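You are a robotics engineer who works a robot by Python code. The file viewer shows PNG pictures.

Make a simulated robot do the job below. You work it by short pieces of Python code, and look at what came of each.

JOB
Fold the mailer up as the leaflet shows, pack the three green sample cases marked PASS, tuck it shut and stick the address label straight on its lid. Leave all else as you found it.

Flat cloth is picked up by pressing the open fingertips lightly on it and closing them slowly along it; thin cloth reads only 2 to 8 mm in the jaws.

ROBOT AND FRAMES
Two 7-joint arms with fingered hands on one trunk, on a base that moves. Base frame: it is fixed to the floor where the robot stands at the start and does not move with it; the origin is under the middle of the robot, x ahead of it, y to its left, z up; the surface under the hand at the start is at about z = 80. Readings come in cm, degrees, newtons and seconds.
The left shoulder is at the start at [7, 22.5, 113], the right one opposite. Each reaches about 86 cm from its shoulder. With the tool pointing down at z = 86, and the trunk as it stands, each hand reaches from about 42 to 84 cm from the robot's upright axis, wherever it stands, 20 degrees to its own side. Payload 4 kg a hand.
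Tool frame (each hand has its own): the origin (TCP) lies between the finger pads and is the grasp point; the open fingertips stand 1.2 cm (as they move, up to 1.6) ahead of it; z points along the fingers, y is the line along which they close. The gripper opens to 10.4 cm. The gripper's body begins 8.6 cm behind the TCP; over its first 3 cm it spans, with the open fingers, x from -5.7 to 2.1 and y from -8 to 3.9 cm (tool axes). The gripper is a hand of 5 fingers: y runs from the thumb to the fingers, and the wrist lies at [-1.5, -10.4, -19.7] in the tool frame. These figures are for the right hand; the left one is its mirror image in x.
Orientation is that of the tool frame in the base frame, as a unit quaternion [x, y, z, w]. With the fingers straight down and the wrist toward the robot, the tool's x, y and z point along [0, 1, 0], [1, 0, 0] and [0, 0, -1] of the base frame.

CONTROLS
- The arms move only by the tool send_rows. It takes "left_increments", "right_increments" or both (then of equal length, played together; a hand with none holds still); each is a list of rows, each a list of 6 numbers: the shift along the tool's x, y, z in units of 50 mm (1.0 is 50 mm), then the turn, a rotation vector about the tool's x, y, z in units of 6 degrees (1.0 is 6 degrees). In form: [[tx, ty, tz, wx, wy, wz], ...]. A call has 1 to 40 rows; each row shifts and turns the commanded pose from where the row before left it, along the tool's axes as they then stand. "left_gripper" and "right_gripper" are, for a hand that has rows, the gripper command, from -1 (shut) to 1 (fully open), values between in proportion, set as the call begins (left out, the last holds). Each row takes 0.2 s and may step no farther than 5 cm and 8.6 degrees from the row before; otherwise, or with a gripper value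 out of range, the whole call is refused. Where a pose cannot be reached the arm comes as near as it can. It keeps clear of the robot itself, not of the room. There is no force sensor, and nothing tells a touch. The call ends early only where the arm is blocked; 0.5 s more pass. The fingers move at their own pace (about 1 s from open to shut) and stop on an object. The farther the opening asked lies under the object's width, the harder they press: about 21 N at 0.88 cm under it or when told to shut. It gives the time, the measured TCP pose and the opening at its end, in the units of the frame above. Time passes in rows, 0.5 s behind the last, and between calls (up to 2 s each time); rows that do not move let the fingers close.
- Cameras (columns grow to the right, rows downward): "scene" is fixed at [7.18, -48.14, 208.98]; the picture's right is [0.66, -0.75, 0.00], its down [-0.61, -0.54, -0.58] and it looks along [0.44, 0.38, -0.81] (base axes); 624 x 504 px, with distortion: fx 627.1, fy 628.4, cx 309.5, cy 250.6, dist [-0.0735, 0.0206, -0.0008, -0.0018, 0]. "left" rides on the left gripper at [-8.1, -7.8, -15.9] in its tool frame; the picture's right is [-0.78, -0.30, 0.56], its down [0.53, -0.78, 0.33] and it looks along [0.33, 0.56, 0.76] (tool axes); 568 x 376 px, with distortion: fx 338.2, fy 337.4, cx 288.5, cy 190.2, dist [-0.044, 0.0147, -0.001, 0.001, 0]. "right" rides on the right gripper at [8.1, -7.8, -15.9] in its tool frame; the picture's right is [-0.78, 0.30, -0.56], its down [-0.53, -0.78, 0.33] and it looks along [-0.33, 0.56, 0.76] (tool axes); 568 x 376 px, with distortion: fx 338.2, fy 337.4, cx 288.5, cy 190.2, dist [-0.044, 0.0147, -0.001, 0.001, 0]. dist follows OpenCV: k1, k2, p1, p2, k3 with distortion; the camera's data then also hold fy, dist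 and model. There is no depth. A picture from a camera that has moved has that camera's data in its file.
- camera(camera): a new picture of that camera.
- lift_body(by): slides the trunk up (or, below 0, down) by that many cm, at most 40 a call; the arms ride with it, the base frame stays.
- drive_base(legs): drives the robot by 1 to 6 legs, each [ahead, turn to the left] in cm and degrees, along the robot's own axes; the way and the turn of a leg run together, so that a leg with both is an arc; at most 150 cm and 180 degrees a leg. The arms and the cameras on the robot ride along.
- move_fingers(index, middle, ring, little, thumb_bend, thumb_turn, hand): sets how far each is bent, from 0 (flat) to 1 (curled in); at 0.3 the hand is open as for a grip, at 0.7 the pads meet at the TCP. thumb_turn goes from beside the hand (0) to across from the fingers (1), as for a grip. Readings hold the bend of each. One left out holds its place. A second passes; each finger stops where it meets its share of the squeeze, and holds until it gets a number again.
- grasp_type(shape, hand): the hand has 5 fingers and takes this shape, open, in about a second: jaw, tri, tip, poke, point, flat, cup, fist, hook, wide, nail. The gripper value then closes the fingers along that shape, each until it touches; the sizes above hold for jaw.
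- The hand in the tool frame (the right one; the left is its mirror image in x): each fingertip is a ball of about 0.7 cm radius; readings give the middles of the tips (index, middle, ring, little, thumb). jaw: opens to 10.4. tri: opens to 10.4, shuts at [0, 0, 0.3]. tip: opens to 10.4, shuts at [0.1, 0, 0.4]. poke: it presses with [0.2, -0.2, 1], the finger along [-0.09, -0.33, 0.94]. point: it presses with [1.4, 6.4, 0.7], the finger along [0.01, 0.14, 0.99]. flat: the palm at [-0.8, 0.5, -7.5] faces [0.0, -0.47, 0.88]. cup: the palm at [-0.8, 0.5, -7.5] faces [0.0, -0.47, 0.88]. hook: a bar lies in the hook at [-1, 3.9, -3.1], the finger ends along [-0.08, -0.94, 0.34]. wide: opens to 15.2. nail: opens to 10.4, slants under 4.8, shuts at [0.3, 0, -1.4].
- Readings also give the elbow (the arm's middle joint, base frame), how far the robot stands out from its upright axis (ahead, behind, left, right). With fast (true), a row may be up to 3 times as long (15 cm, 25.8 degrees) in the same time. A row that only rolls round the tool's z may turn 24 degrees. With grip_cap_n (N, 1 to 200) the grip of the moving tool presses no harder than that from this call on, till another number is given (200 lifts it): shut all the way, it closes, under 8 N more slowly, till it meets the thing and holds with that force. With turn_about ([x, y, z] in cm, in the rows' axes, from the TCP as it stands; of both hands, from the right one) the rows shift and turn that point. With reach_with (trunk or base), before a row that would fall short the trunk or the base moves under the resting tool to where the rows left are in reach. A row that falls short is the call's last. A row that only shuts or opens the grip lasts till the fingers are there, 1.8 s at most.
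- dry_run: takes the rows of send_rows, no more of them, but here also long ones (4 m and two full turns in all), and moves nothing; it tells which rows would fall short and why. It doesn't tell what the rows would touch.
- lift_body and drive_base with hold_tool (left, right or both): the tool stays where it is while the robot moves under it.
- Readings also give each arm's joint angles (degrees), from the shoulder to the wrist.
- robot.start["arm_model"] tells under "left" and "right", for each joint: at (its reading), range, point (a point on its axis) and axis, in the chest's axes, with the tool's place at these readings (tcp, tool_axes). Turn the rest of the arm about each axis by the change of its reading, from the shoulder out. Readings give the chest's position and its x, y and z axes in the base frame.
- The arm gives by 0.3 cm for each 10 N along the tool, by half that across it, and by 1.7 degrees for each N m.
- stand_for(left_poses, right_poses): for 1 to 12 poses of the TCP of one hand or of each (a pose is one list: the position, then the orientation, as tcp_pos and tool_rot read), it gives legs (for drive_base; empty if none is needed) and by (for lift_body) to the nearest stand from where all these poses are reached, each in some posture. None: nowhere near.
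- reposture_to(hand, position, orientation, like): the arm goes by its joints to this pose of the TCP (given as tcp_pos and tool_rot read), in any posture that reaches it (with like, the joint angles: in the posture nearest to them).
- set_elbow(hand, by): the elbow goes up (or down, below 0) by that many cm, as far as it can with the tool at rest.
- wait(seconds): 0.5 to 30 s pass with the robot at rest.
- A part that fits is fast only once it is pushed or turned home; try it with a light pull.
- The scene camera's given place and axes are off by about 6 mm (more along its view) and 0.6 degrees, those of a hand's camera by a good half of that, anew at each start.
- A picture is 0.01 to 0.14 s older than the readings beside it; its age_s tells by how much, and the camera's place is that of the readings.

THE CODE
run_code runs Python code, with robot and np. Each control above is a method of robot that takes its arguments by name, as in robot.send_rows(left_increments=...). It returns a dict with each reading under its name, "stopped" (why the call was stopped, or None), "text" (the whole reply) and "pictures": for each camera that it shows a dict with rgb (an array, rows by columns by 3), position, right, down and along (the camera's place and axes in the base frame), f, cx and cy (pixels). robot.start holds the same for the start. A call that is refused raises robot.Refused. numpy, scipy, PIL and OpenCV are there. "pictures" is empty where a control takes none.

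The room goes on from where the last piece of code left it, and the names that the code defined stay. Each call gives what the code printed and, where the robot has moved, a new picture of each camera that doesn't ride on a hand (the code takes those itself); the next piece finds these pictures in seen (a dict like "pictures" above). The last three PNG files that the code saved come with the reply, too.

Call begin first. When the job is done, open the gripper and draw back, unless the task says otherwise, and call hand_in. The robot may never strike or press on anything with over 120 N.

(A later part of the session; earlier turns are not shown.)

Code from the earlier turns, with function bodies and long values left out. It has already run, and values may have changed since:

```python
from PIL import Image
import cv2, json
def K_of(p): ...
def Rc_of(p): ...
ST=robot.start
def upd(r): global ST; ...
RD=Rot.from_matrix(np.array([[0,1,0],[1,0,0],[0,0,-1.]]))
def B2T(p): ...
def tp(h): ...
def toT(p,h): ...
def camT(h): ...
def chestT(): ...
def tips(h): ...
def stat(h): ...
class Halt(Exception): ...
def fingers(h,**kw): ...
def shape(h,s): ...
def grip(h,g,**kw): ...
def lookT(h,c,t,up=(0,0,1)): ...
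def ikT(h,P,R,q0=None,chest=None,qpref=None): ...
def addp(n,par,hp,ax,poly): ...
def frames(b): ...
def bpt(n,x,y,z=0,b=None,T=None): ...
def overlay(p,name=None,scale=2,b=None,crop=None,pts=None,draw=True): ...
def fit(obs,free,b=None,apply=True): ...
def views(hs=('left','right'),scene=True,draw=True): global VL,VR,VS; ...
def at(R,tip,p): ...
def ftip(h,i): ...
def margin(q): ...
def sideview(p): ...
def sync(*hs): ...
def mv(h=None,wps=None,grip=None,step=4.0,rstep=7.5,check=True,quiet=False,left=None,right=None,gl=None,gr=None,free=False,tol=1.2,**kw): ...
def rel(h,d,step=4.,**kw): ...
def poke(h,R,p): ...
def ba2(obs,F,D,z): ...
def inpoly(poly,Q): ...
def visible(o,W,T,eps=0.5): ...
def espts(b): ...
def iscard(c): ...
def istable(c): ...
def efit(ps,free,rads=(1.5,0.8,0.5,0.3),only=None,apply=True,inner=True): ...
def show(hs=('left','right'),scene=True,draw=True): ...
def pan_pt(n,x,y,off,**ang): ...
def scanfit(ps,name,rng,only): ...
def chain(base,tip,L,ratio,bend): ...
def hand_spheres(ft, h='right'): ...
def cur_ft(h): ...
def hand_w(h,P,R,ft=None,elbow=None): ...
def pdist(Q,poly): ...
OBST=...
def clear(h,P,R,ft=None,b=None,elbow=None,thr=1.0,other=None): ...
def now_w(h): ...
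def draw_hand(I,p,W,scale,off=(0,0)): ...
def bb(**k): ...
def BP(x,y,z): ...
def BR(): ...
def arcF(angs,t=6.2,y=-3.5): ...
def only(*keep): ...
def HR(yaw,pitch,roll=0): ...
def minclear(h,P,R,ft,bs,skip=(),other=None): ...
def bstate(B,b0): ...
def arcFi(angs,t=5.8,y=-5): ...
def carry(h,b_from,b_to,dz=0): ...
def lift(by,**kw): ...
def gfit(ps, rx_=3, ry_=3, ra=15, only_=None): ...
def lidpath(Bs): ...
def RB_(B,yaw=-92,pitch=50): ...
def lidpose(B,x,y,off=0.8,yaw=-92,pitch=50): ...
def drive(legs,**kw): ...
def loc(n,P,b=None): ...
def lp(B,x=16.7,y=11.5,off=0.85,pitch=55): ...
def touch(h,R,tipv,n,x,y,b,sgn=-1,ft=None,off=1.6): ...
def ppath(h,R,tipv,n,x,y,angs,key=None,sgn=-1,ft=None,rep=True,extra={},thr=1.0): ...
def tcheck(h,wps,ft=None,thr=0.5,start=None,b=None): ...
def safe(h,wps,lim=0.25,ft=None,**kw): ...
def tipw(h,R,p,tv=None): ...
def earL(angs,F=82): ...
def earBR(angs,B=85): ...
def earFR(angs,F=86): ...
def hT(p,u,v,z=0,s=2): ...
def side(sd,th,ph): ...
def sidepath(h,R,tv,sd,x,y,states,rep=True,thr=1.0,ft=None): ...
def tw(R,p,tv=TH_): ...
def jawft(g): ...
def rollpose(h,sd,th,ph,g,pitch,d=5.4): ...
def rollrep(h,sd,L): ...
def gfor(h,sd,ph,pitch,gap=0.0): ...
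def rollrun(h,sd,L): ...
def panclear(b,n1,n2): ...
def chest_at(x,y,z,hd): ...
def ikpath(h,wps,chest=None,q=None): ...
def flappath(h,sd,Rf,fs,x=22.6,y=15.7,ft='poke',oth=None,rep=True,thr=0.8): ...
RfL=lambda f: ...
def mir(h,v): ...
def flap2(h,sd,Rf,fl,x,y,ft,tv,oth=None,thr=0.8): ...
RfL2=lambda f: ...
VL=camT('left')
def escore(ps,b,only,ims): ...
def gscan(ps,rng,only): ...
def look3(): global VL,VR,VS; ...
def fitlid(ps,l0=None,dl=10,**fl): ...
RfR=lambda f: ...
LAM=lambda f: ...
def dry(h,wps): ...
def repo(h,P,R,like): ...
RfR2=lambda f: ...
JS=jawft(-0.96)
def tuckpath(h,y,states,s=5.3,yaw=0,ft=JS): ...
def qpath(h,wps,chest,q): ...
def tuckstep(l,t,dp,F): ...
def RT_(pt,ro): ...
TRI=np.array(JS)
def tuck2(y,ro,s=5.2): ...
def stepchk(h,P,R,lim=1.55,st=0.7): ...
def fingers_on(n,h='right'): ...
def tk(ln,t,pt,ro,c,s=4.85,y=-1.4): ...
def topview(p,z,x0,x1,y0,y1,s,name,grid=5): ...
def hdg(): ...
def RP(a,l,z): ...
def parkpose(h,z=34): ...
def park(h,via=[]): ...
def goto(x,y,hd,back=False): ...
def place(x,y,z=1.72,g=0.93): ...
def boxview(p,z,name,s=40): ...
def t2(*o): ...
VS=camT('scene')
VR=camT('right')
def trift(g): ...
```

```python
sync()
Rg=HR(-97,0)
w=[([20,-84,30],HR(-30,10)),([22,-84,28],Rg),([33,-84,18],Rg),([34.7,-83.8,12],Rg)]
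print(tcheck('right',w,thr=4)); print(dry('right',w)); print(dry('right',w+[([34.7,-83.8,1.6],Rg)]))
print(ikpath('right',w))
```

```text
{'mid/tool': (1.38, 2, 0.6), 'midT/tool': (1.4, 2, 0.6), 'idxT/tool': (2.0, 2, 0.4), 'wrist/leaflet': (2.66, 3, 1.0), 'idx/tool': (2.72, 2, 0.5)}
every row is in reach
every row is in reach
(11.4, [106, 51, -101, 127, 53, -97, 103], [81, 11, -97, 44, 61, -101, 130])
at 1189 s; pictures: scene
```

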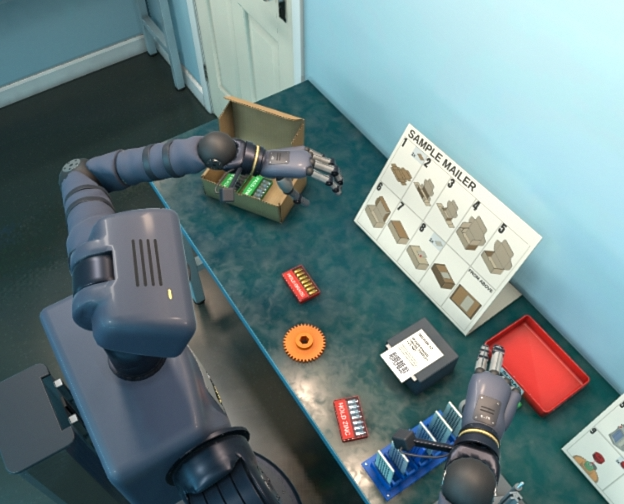

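```python
w=[([20,-82,31],HR(-30,10)),([23,-82,29],Rg),([32,-83,22],Rg),([34,-83.8,13],Rg)]
print(tcheck('right',w,thr=4))
safe('right',w,grip=0.55)
upd(robot.wait(seconds=1))
look3()
Image.fromarray(VS['rgb']).resize((1248,1008),Image.LANCZOS).save('s.png')
Image.fromarray(VR['rgb']).resize((1136,752),Image.LANCZOS).save('r.png')
topview(VR,1.7,24,46,-95,-73,35,'t.png',grid=2)
print(ST['right_elbow'], B2T(ST['right_elbow']))
```

```text
{'wrist/leaflet': (3.54, 3, 1.0), 'midT/tool': (3.57, 2, 0.7), 'mid/tool': (3.76, 2, 0.8)}
right P [ 34.09 -83.68  12.99] err [ 0.09  0.12 -0.01] 0.19 open 8.23 J [90, 10, -118, 48, 82, -95, 134]
[45.74, -40.96, 123.2] [  8.13958648 -87.8053818   43.2       ]
at 1196 s; pictures: scene, s.png, r.png, t.png
```

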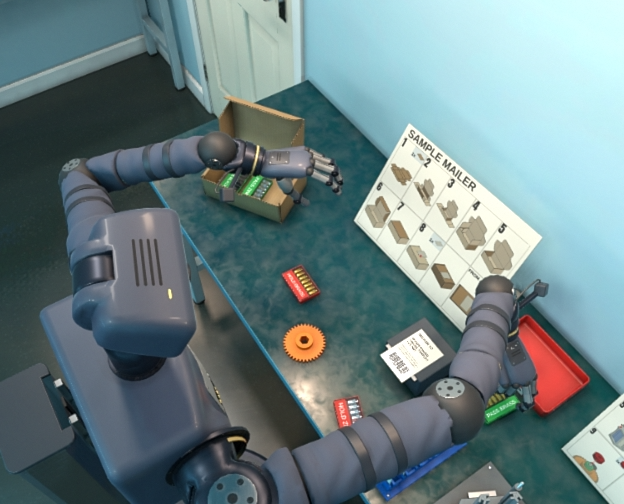

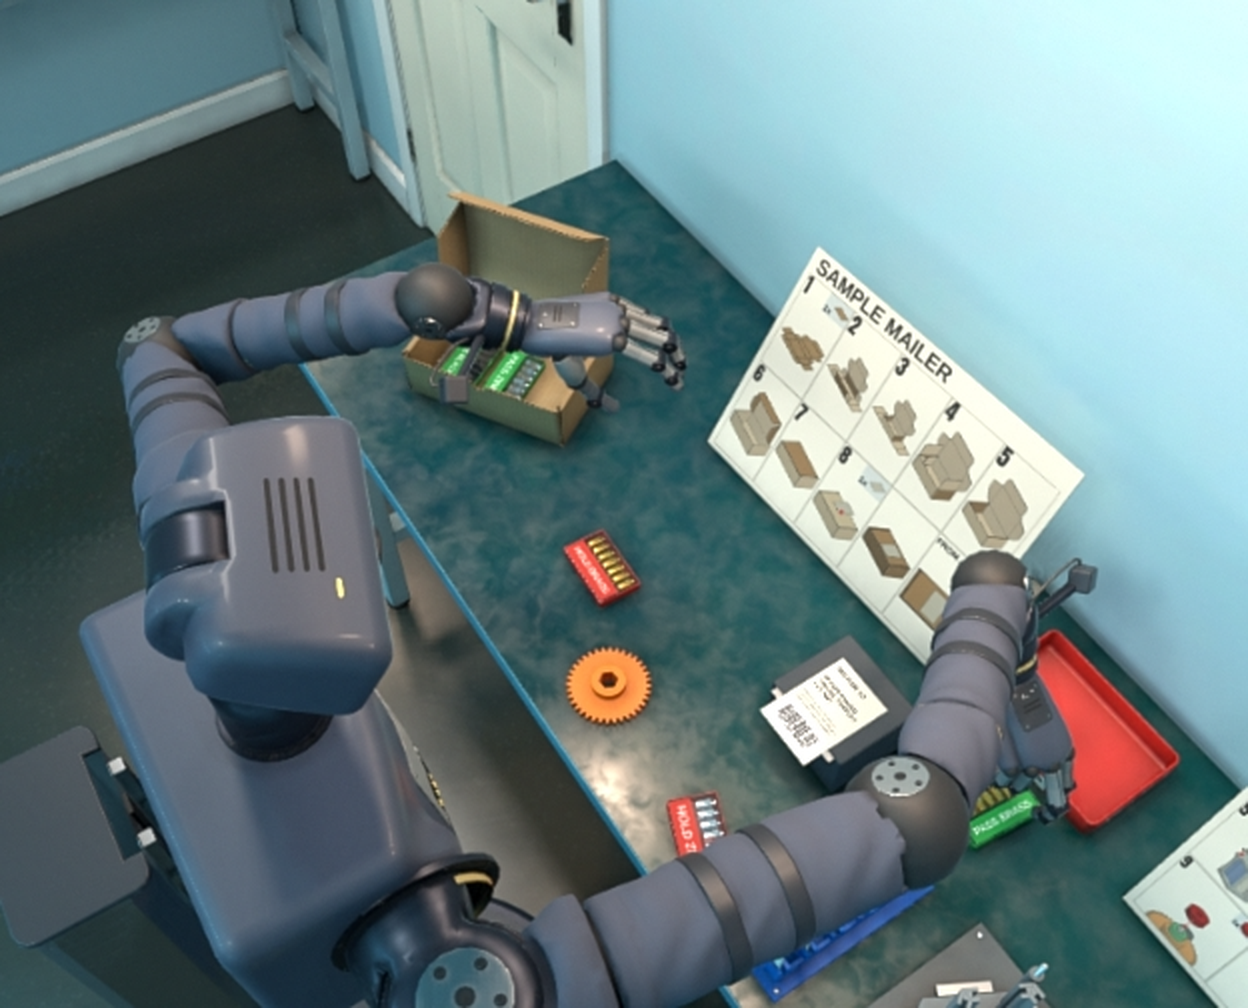

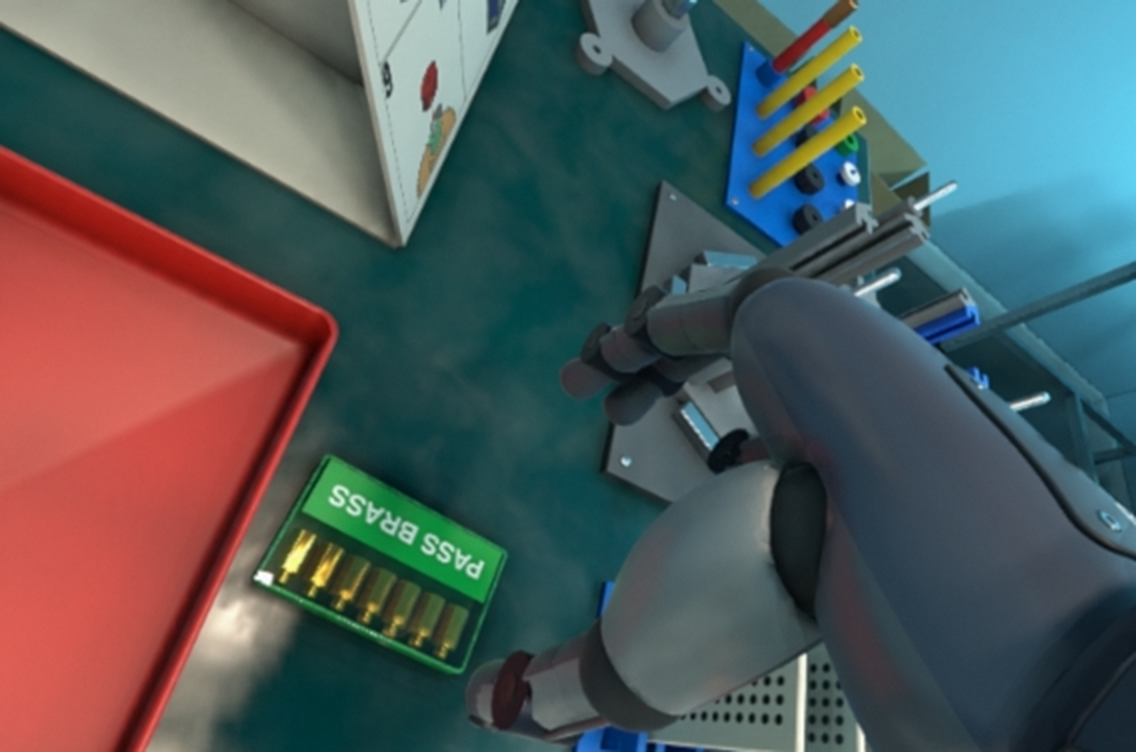

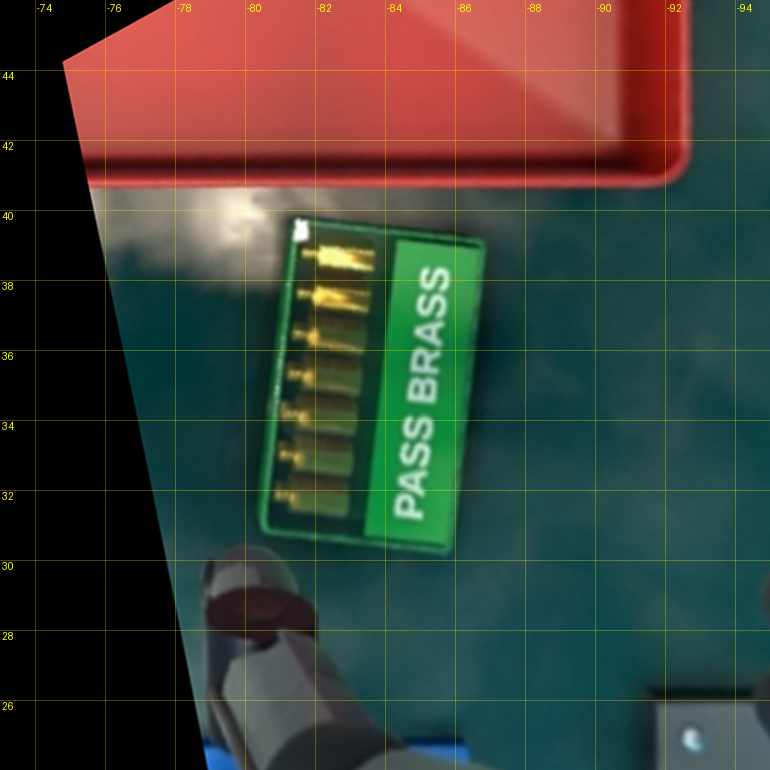

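```python
Rg=HR(-96.2,0)
C=np.array([35.0,-83.64])
safe('right',[([*C,8],Rg),([*C,3.5],Rg,2)])
mv('right',[([*C,1.55],Rg,0.7)])
grip('right',-0.3,grip_cap_n=15); upd(robot.wait(seconds=1)); stat('right'); print(cur_ft('right'))
VR=camT('right'); Image.fromarray(VR['rgb']).resize((1136,752),Image.LANCZOS).save('r.png')
```

```text
right P [ 35.03 -83.52   3.46] err [ 0.03  0.12 -0.04] 0.18 open 8.23 J [76, 1, -117, 25, 77, -86, 127]
right P [ 34.81 -83.8    1.56] err [-0.19 -0.16  0.01] 0.18 open 8.23 J [73, -2, -117, 18, 76, -84, 124]
right P [ 34.8  -83.78   1.53] open 4.92 bend [0.52, 0.52, 1.0, 1.0, 0.51, 1.0] J [73, -2, -117, 18, 76, -84, 124]
[[ 0.88  3.12  0.45]
 [-0.92  3.11  0.37]
 [-2.49 -0.6  -6.51]
 [-3.69 -0.64 -6.99]
 [ 0.07 -3.5   0.28]]
at 1201 s; pictures: scene, r.png
```

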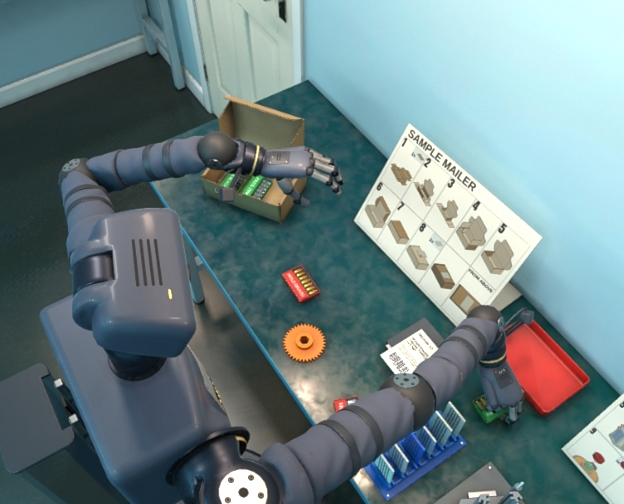

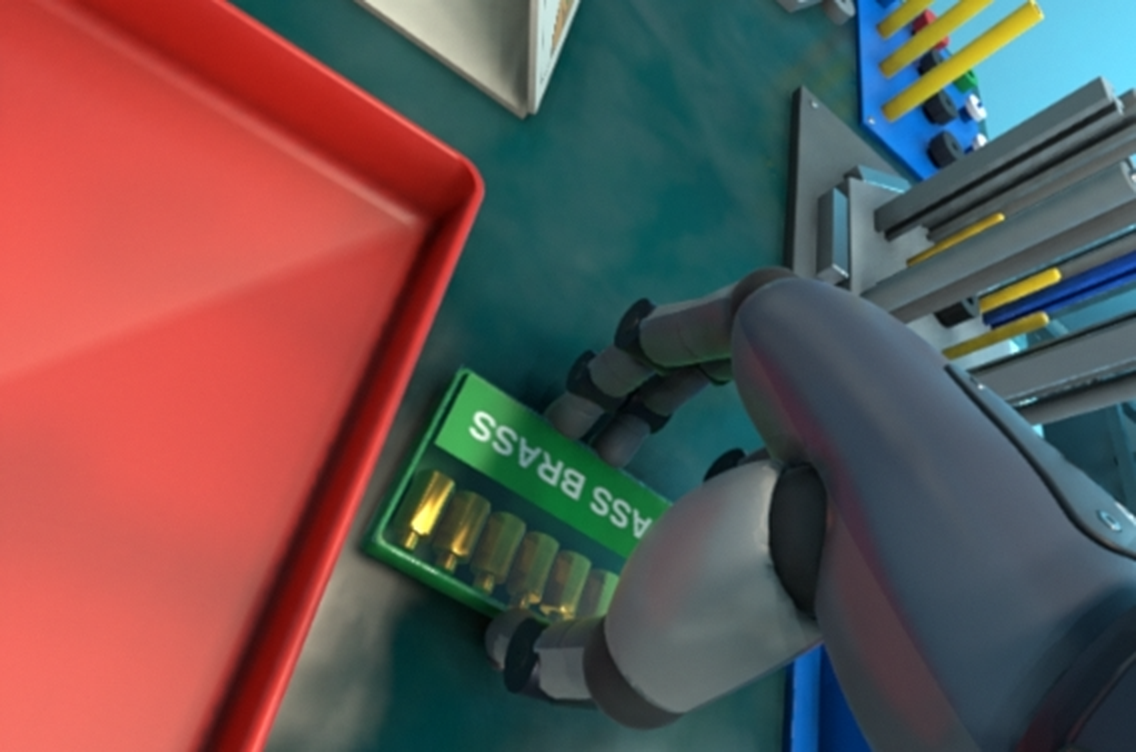

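```python
mv('right',[([34.2,-83.64,4],Rg,0.8),([33.5,-83.6,9],Rg,1.5)],free=True)
stat('right'); print(cur_ft('right'))
VR=camT('right'); Image.fromarray(VR['rgb']).resize((1136,752),Image.LANCZOS).save('r.png')
```

```text
right P [ 33.5  -83.5    9.02] err [0.   0.1  0.02] 0.29 open 3.14 J [85, 10, -117, 47, 79, -92, 135]
right P [ 33.5  -83.5    9.02] open 3.14 bend [0.63, 0.63, 1.0, 1.0, 0.6, 1.0] J [85, 10, -117, 47, 79, -92, 135]
[[ 0.81  1.85  0.26]
 [-0.89  1.8   0.14]
 [-2.47 -0.61 -6.45]
 [-3.5  -0.66 -6.88]
 [ 0.25 -1.27 -0.02]]
at 1204 s; pictures: scene, r.png
```

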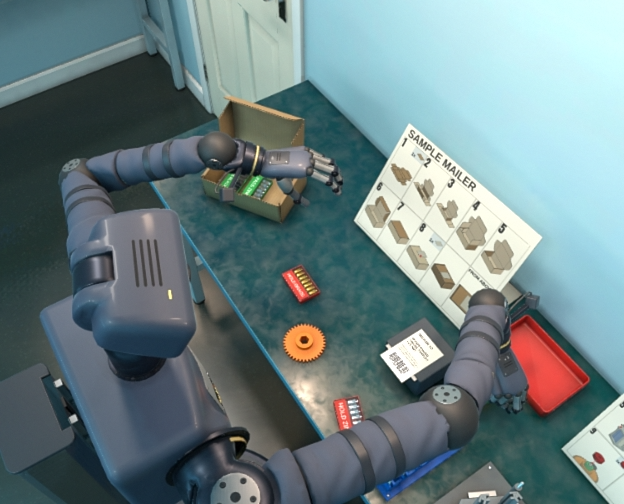

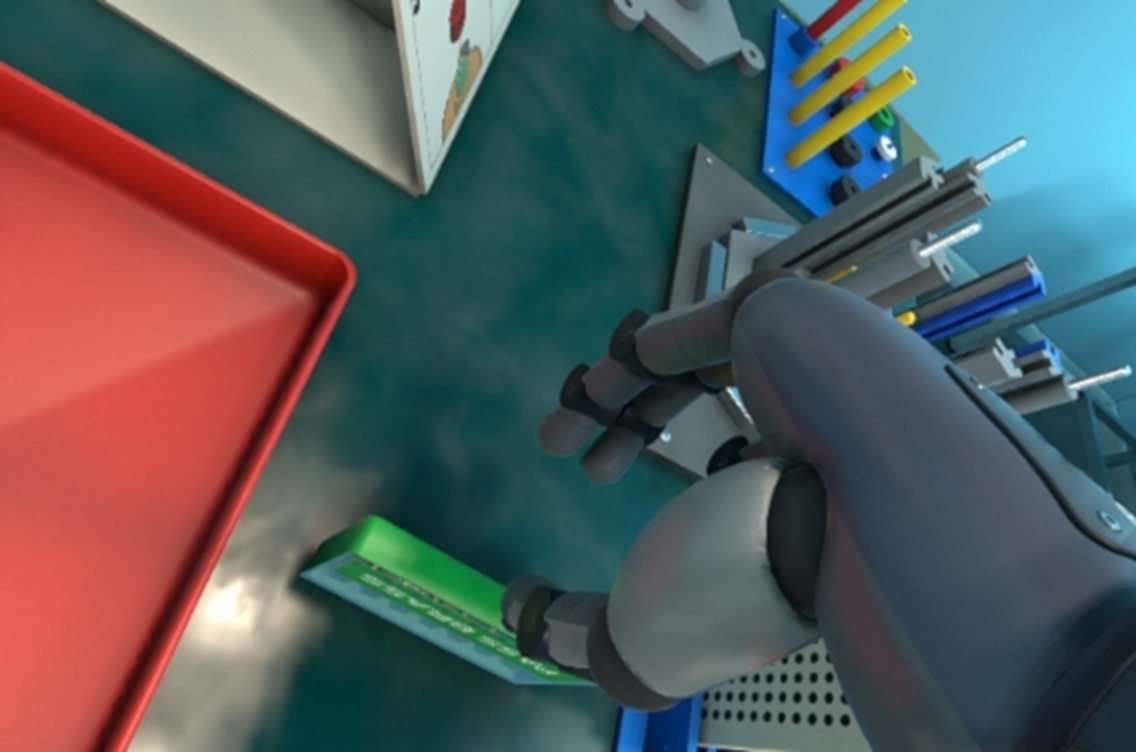

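```python
upd(robot.wait(seconds=1))
look3()
Image.fromarray(VS['rgb']).crop((420,330,600,480)).resize((1080,900),Image.LANCZOS).save('s.png')
Image.fromarray(VR['rgb']).resize((1136,752),Image.LANCZOS).save('r.png')
Image.fromarray(VL['rgb']).resize((1136,752),Image.LANCZOS).save('l.png')
```

```text
at 1204 s; pictures: scene, s.png, r.png, l.png
```

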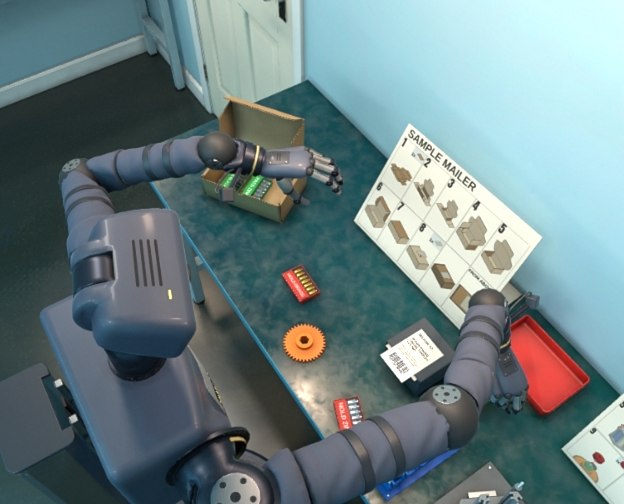

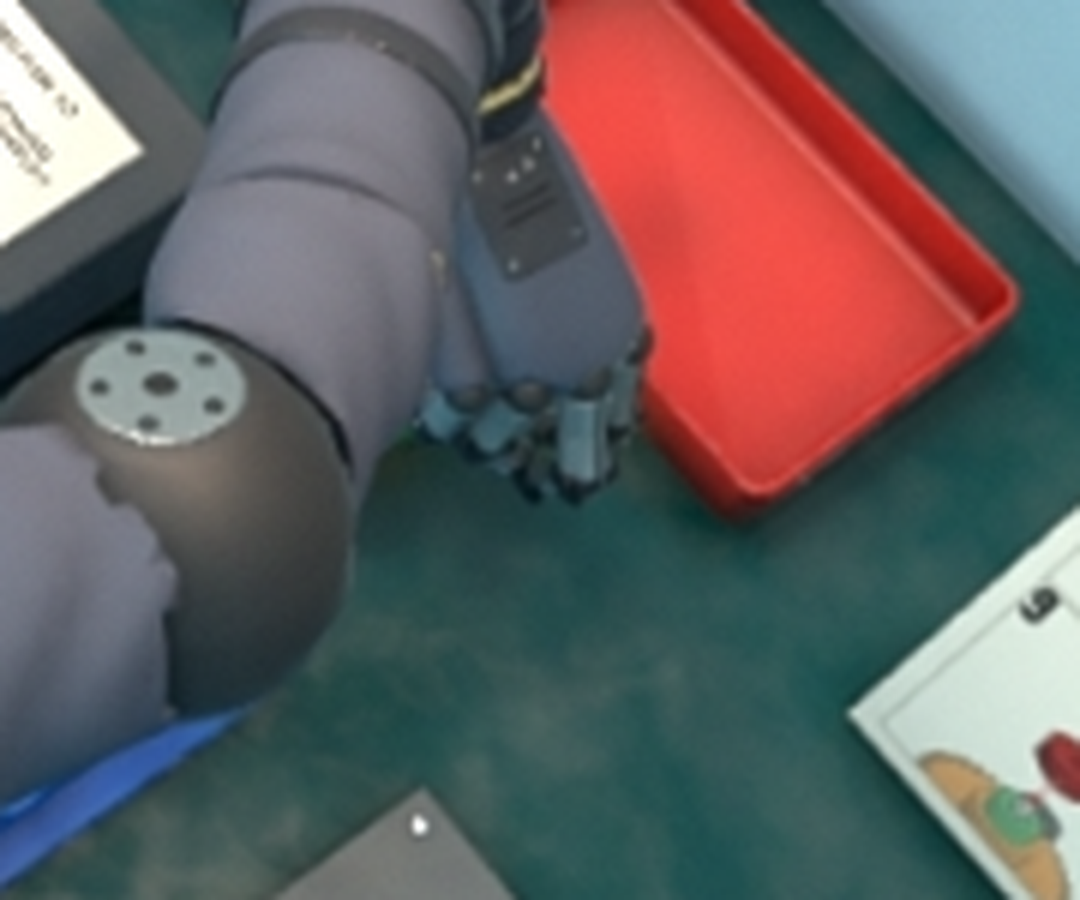

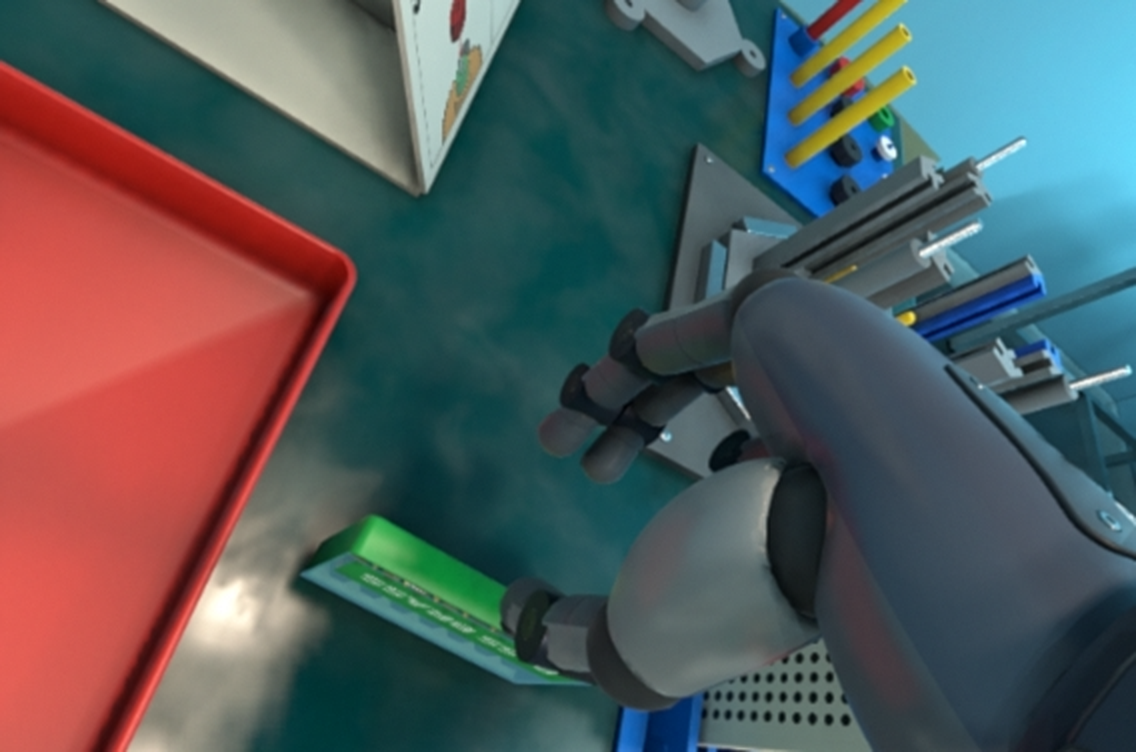

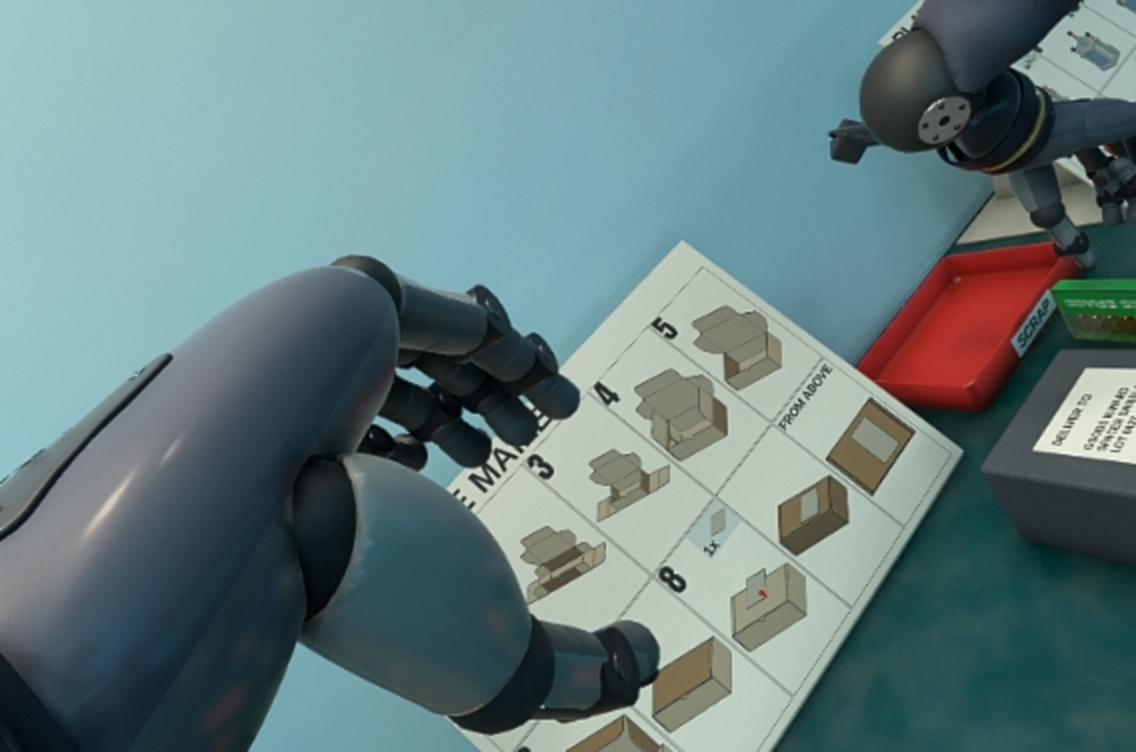

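```python
for n,(u,v,z) in {'top far back':(375,515,5.5),'top far face':(354,555,5.5),'bottom far face':(301,574,0),'bottom near face':(516,684,0),'top near face':(597,686,5.5),'bottom far back':(322,541,0)}.items():
    print(n,hT(VR,u,v,z).round(2))
topview(VR,5.5,26,44,-90,-74,40,'t.png',grid=2)
```

```text
top far back [ 37.47 -83.02   5.5 ]
top far face [ 37.62 -81.75   5.5 ]
bottom far face [ 37.79 -81.76   0.  ]
bottom near face [ 28.63 -80.54   0.  ]
top near face [ 28.72 -80.52   5.5 ]
bottom far back [ 37.56 -83.05   0.  ]
at 1204 s; pictures: t.png
```

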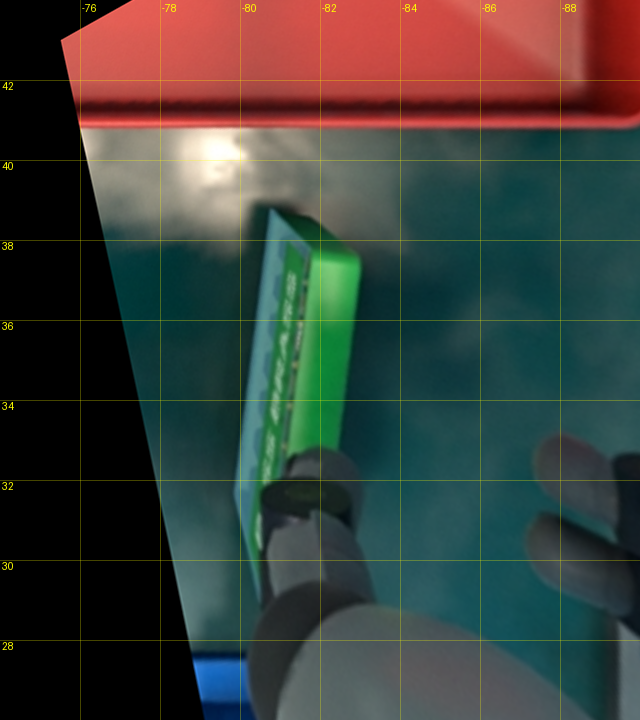

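```python
Rg=HR(-97.7,0); C=np.array([33.2,-81.85])
grip('right',0.0); upd(robot.wait(seconds=1)); print(cur_ft('right')[[0,1,4]])
safe('right',[([*C,9],Rg),([*C,4.0],Rg,1.0)])
grip('right',-1,grip_cap_n=10); upd(robot.wait(seconds=1)); stat('right'); print(cur_ft('right'))
VR=camT('right'); Image.fromarray(VR['rgb']).resize((1136,752),Image.LANCZOS).save('r.png')
```

```text
[[ 0.9   3.29  0.36]
 [-0.81  3.31  0.39]
 [-0.01 -3.39  0.27]]
right P [ 33.22 -82.05   3.92] err [ 0.02 -0.2  -0.08] 0.25 open 5.1 J [78, 5, -116, 37, 77, -90, 135]
right P [ 33.17 -82.01   3.96] open 0.89 bend [0.68, 0.68, 1.0, 1.0, 0.65, 1.0] J [78, 5, -116, 37, 77, -90, 135]
[[ 0.91  1.09  0.45]
 [-0.94  1.11  0.42]
 [-2.37 -0.64 -6.41]
 [-3.57 -0.55 -6.95]
 [ 0.05 -1.31  0.33]]
at 1211 s; pictures: scene, r.png
```

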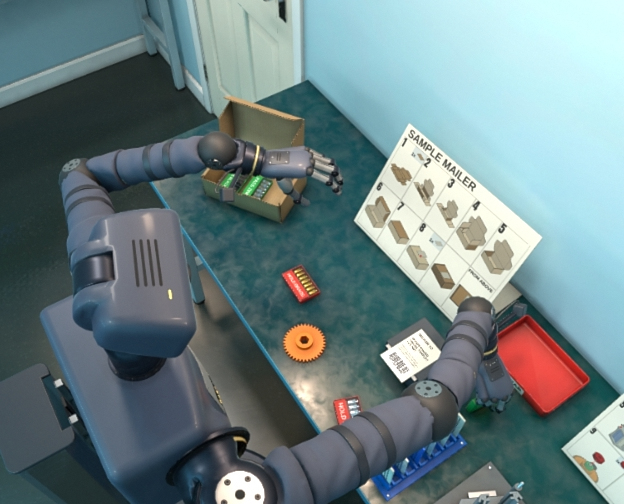

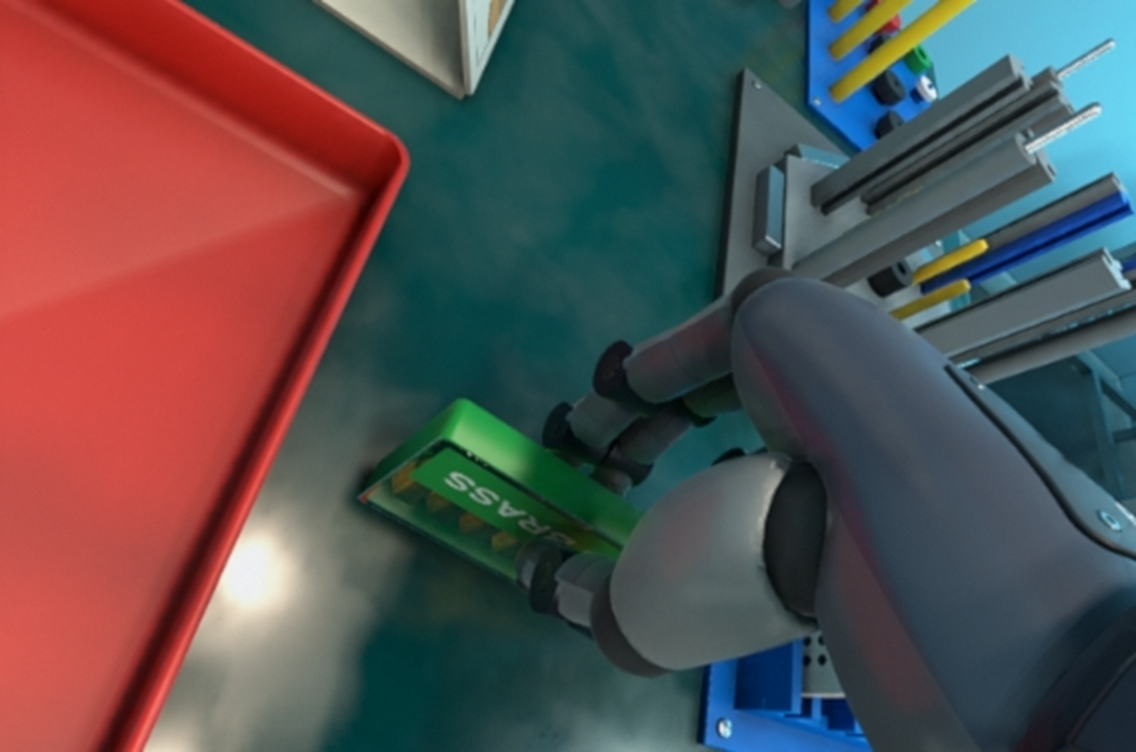

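```python
mv('right',[([*C,6],Rg,0.7),([32.5,-81.85,12],Rg,1.5)],free=True)
stat('right'); print(cur_ft('right')[[0,1,4]])
VR=camT('right'); Image.fromarray(VR['rgb']).resize((1136,752),Image.LANCZOS).save('r.png')
w=[([31,-82,20],Rg),([26,-80,27],Rg),([20,-76,28],HR(-60,0))]
print(tcheck('right',w,thr=4),dry('right',w))
```

```text
right P [ 32.42 -81.88  12.11] err [-0.08 -0.03  0.11] 0.22 open 0.89 J [88, 11, -114, 53, 79, -97, 139]
right P [ 32.42 -81.88  12.11] open 0.89 bend [0.68, 0.68, 1.0, 1.0, 0.65, 1.0] J [88, 11, -114, 53, 79, -97, 139]
[[ 0.91  1.09  0.45]
 [-0.94  1.11  0.42]
 [ 0.05 -1.31  0.33]]
{'wrist/leaflet': (3.38, 0, 0.1)} every row is in reach
at 1213 s; pictures: scene, r.png
```

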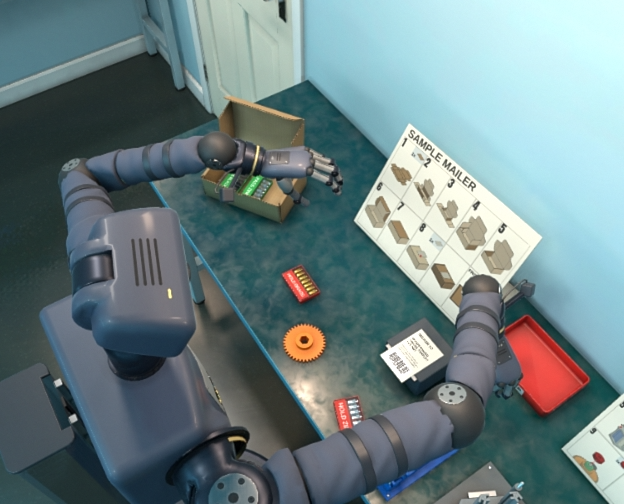

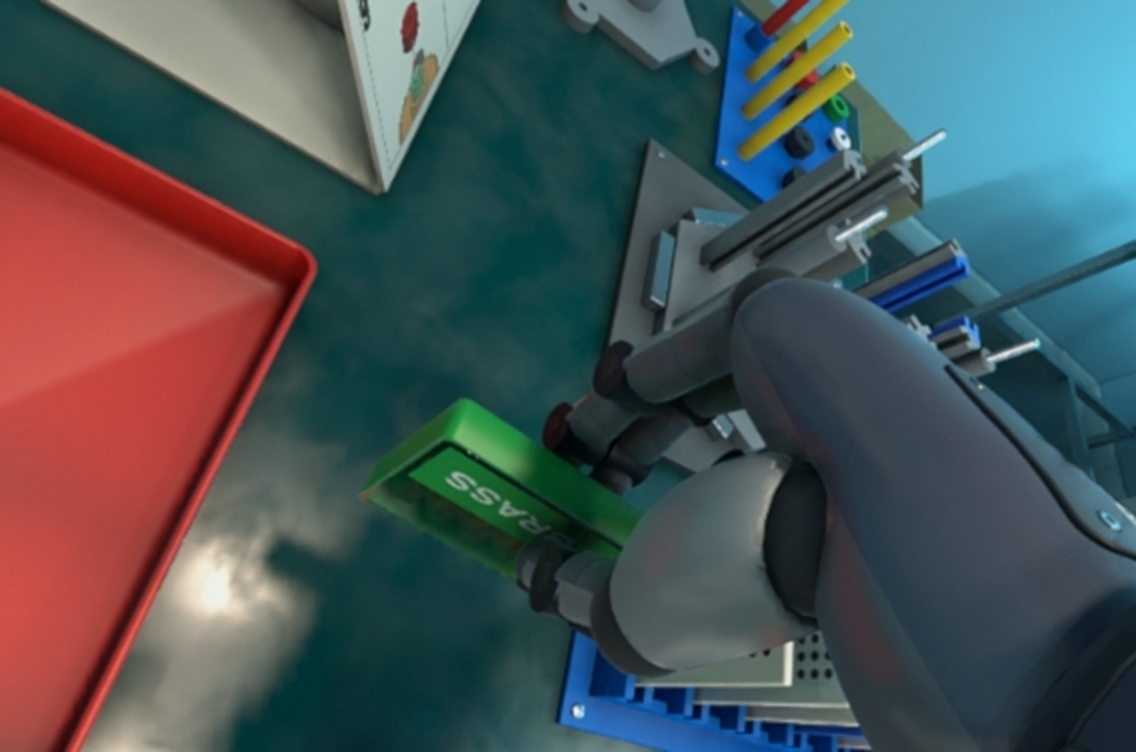

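```python
w=[([31,-82,20],Rg),([26,-80,29],Rg),([19,-78,34],HR(-60,15))]
print(tcheck('right',w,thr=4),dry('right',w))
safe('right',w,step=3)
stat('right')
goto(-30,-22,9)
stat('right'); stat('left')
views(('right',))
```

```text
{'wrist/leaflet': (3.38, 0, 0.1)} every row is in reach
right P [ 19.04 -77.91  34.03] err [0.04 0.09 0.03] 0.11 open 0.89 J [127, 20, -120, 112, 85, -105, 139]
right P [ 19.04 -77.91  34.03] open 0.89 bend [0.68, 0.68, 1.0, 1.0, 0.65, 1.0] J [127, 20, -120, 112, 85, -105, 139]
[[0.0, 90.0], [38.3, 0.0], [0.0, -79.9]]
chest [-30.5 -21.4  44.1] 9.5
right P [ 21.63 -29.64  34.03] open 0.66 bend [0.68, 0.68, 1.0, 1.0, 0.66, 1.0] J [127, 20, -120, 112, 85, -105, 139]
left P [14.84 10.59 33.94] open 6.29 bend [0.46, 0.46, 0.46, 0.46, 0.46, 0.99] J [10, 71, 1, 129, 75, -38, 6]
at 1226 s; pictures: scene, s.png, r.png
```

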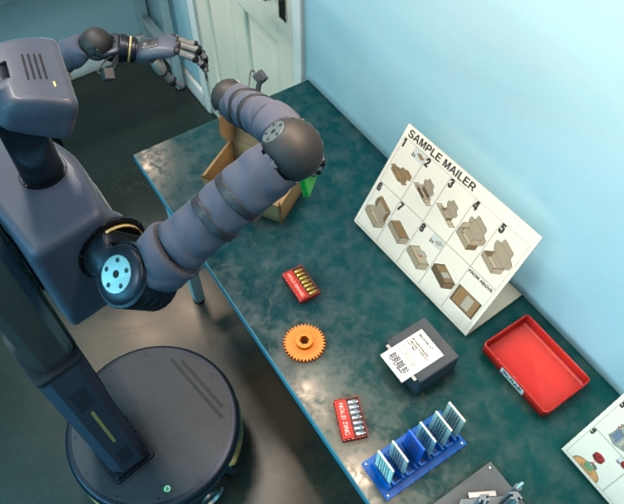

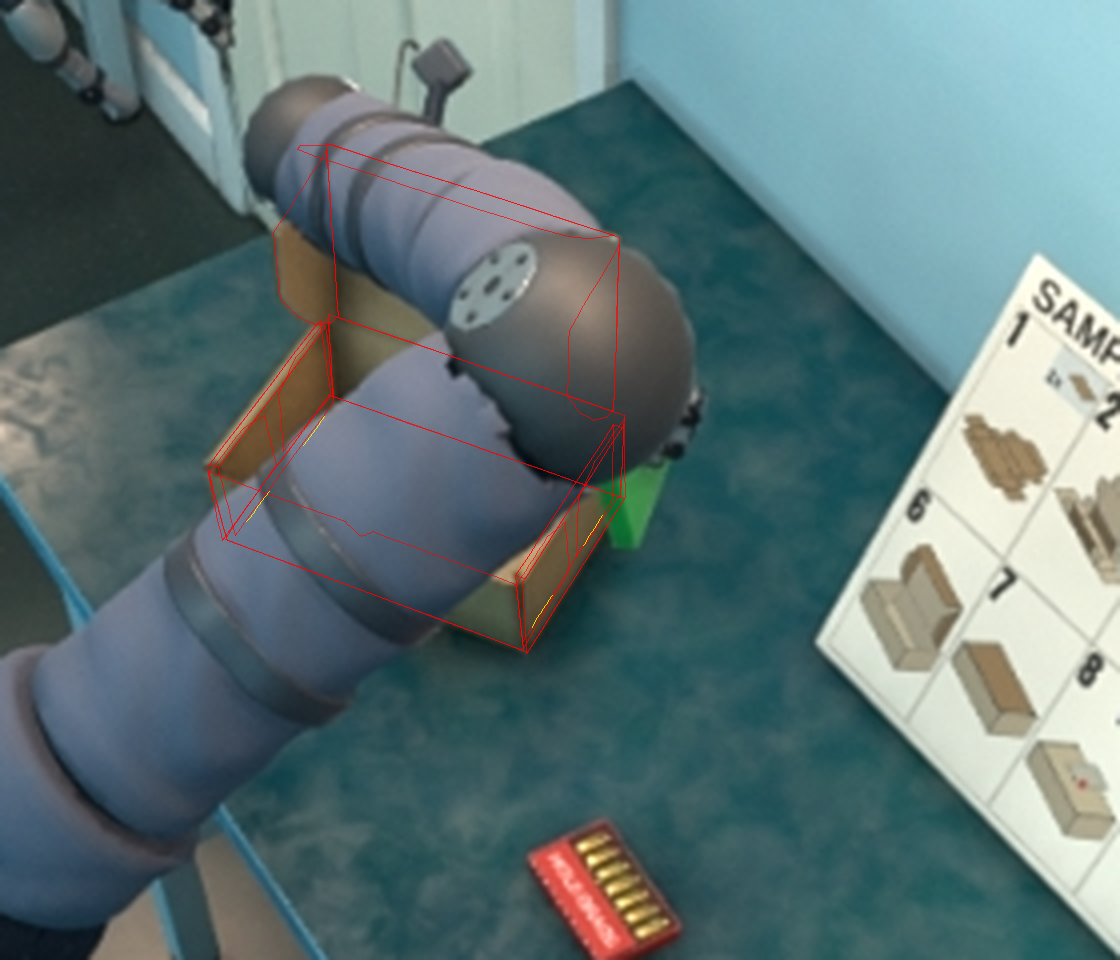

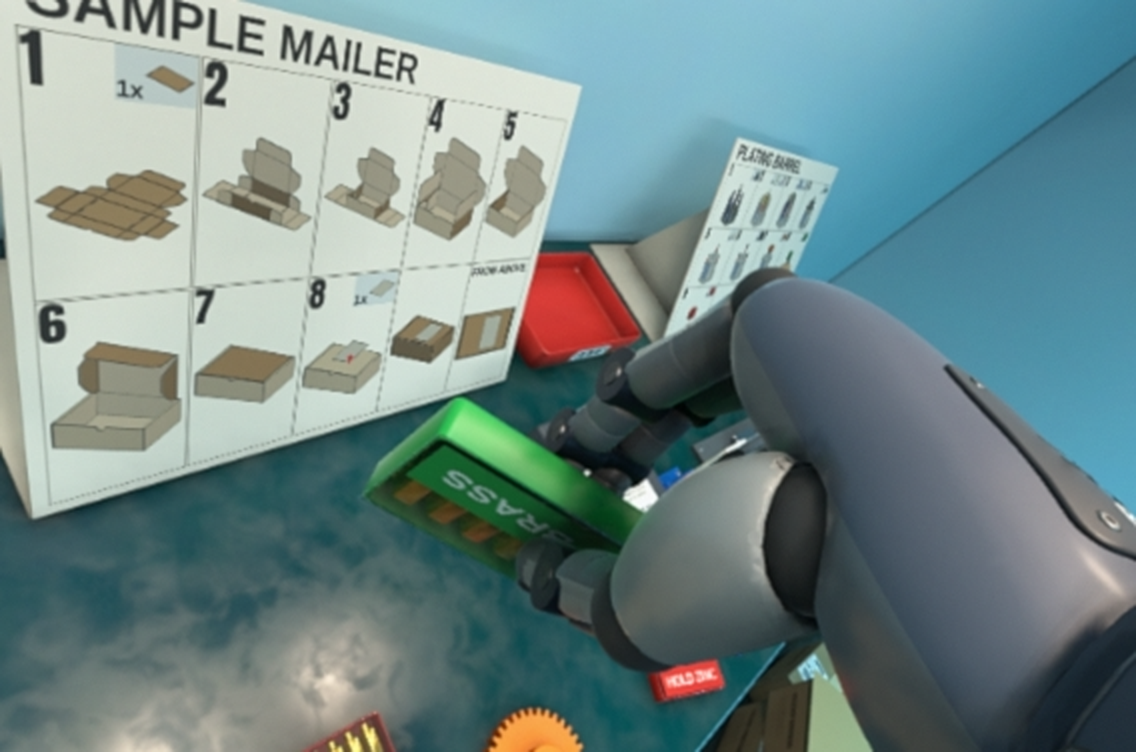

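```python
P,R=tp('right')
def ray(p,u,v,s=2):
    a=hT(p,u,v,0,s)-p['position']; a/=np.linalg.norm(a)
    if a@p['along']<0: a=-a
    return np.array(p['position']),a
for X in (4.3,4.5):
  for n,(u,v) in {'top back':(463,398),'top face':(440,438),'bot face':(361,495),'bot back':(377,462)}.items():
    o,a=ray(VR,u,v); o=R.inv().apply(o-P); a=R.inv().apply(a); t=(X-o[0])/a[0]; print(X,n,(o+t*a).round(2))
for yaw in (-90,-70,-58):
  for pit in (0,-25,-45):
    R_=HR(yaw,pit); P_=np.array([27,-40,3.5]); q,e1,e2=ikT('right',P_,R_,[80,10,-110,50,80,-90,130]); print(yaw,pit,np.round(q).astype(int),round(e1,2),round(e2,2),clear('right',P_,R_,thr=3))
```

```text
Traceback (most recent call last):
  File "code76", line 2, in hT
    def hT(p,u,v,z=0,s=2): return hit(p,u/s-.5,v/s-.5,z)
                                  ~~~^^^^^^^^^^^^^^^^^^^
  File "code2", line 11, in hit
    o,d=ray(p,u,v); return o+d*(z-o[2])/d[2]
        ~~~^^^^^^^
  File "code180", line 3, in ray
    a=hT(p,u,v,0,s)-p['position']; a/=np.linalg.norm(a)
      ~~^^^^^^^^^^^
  File "code76", line 2, in hT
    def hT(p,u,v,z=0,s=2): return hit(p,u/s-.5,v/s-.5,z)
                                  ~~~^^^^^^^^^^^^^^^^^^^
RecursionError: maximum recursion depth exceeded
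at 1226 s; pictures: none, as the robot has not moved
```

```python
def ray(p,u,v):
    n=cv2.undistortPoints(np.array([[[u,v]]],float),K_of(p),np.array(p['dist'],float))[0,0]
    d=Rc_of(p).T@np.array([n[0],n[1],1.]); return np.array(p['position'],float),d/np.linalg.norm(d)
P,R=tp('right')
for X in (4.3,4.5):
  for n,(u,v) in {'top back':(463,398),'top face':(440,438),'bot face':(361,495),'bot back':(377,462)}.items():
    o,a=ray(VR,u/2-.5,v/2-.5); o=R.inv().apply(o-P); a=R.inv().apply(a); t=(X-o[0])/a[0]; print(X,n,(o+t*a).round(2))
for yaw in (-90,-70,-58):
  for pit in (0,-25,-45):
    R_=HR(yaw,pit); P_=np.array([27,-40,3.5]); q,e1,e2=ikT('right',P_,R_,[80,10,-110,50,80,-90,130]); print(yaw,pit,np.round(q).astype(int),round(e1,2),round(e2,2),clear('right',P_,R_,thr=3))
```

```text
4.3 top back [ 4.3   1.05 -1.09]
4.3 top face [ 4.3  -0.08 -0.78]
4.3 bot face [ 4.3  -0.25  5.24]
4.3 bot back [4.3  1.08 5.53]
4.5 top back [ 4.5   0.59 -1.89]
4.5 top face [ 4.5  -0.48 -1.6 ]
4.5 bot face [ 4.5  -0.64  4.09]
4.5 bot back [4.5  0.61 4.36]
-90 0 [  69   33  -95   80   57 -104  151] 0.0 0.0 {'cam/leaflet': -0.1, 'midT/table': 2.38, 'idxT/table': 2.42, 'thbT/table': 2.45}
-90 -25 [ 59  46 -77  87  62 -89 141] 0.0 0.0 {'cam/leaflet': -0.1, 'midT/table': 1.95, 'mid/table': 2.07, 'idxT/table': 2.08, 'idx/table': 2.59}
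-90 -45 [ 53  54 -70  86  76 -73 129] 0.0 0.0 {'cam/leaflet': -0.1, 'mid/table': 1.23, 'midT/table': 1.25, 'idx/table': 1.87, 'idxT/table': 1.89}
-70 0 [  64   38  -89   90   43 -101  135] 0.0 0.0 {'midT/table': 2.38, 'idxT/table': 2.42, 'thbT/table': 2.45}
-70 -25 [ 61  47 -80  88  61 -84 122] 0.0 0.0 {'cam/leaflet': 0.63, 'midT/table': 1.95, 'mid/table': 2.07, 'idxT/table': 2.08, 'idx/table': 2.59}
-70 -45 [ 58  51 -75  80  80 -74 106] 0.0 0.0 {'cam/leaflet': -1.61, 'mid/table': 1.23, 'midT/table': 1.25, 'idx/table': 1.87, 'idxT/table': 1.89}
-58 0 [ 59  41 -85  95  35 -98 124] 0.0 0.0 {'midT/table': 2.38, 'idxT/table': 2.42, 'thbT/table': 2.45}
-58 -25 [ 62  48 -81  88  60 -81 111] 0.0 0.0 {'cam/leaflet': 1.53, 'midT/table': 1.95, 'mid/table': 2.07, 'idxT/table': 2.08, 'idx/table': 2.59}
-58 -45 [ 60  49 -77  76  82 -75  92] 0.0 0.0 {'cam/leaflet': -1.94, 'mid/table': 1.23, 'midT/table': 1.25, 'idx/table': 1.87, 'idxT/table': 1.89}
at 1226 s; pictures: none, as the robot has not moved
```

```python
OBST['leaflet']=([38,-68,0],[60,-24.5,6]); OBST['leafletT']=([40.5,-68,0],[60,-24.5,28])
piv=np.array([27,-43.6,0.12]); yw=-86
def lay(pit,dz=0):
    R=HR(yw,pit); return (piv+[0,0,dz]-R.apply([0,0.6,4.0]),R)
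w=[([24,-38,24],HR(-70,5)),lay(0,8),lay(0,1.5)+(2,),lay(0,0.3)+(0.6,)]
w2=[lay(p)+(4,2) for p in (-10,-20,-30,-40,-48)]
print(tcheck('right',w+w2,thr=3),dry('right',w+w2))
safe('right',w,step=3)
mv('right',w2)
stat('right'); print(cur_ft('right')[[0,1,4]])
views(('right',),draw=False)
```

```text
{'mid/table': (0.86, 8, 1.0), 'midT/table': (0.88, 8, 1.0), 'idx/table': (1.51, 8, 1.0), 'idxT/table': (1.53, 8, 1.0), 'cam/leafletT': (1.76, 8, 1.0)} every row is in reach
right P [ 27.01 -43.05   4.42] err [ 0.05 -0.05  0.  ] 0.24 open 0.73 J [86, 34, -122, 85, 71, -89, 154]
right P [ 27.29 -46.06   3.44] err [0.11 0.11 0.2 ] 0.47 open 0.86 J [76, 60, -106, 80, 99, -56, 112]
right P [ 27.29 -46.06   3.44] open 0.86 bend [0.68, 0.68, 1.0, 1.0, 0.65, 1.0] J [76, 60, -106, 80, 99, -56, 112]
[[ 0.8   0.9   0.38]
 [-0.89  0.91  0.49]
 [ 0.05 -1.31  0.33]]
at 1232 s; pictures: scene, s.png, r.png
```

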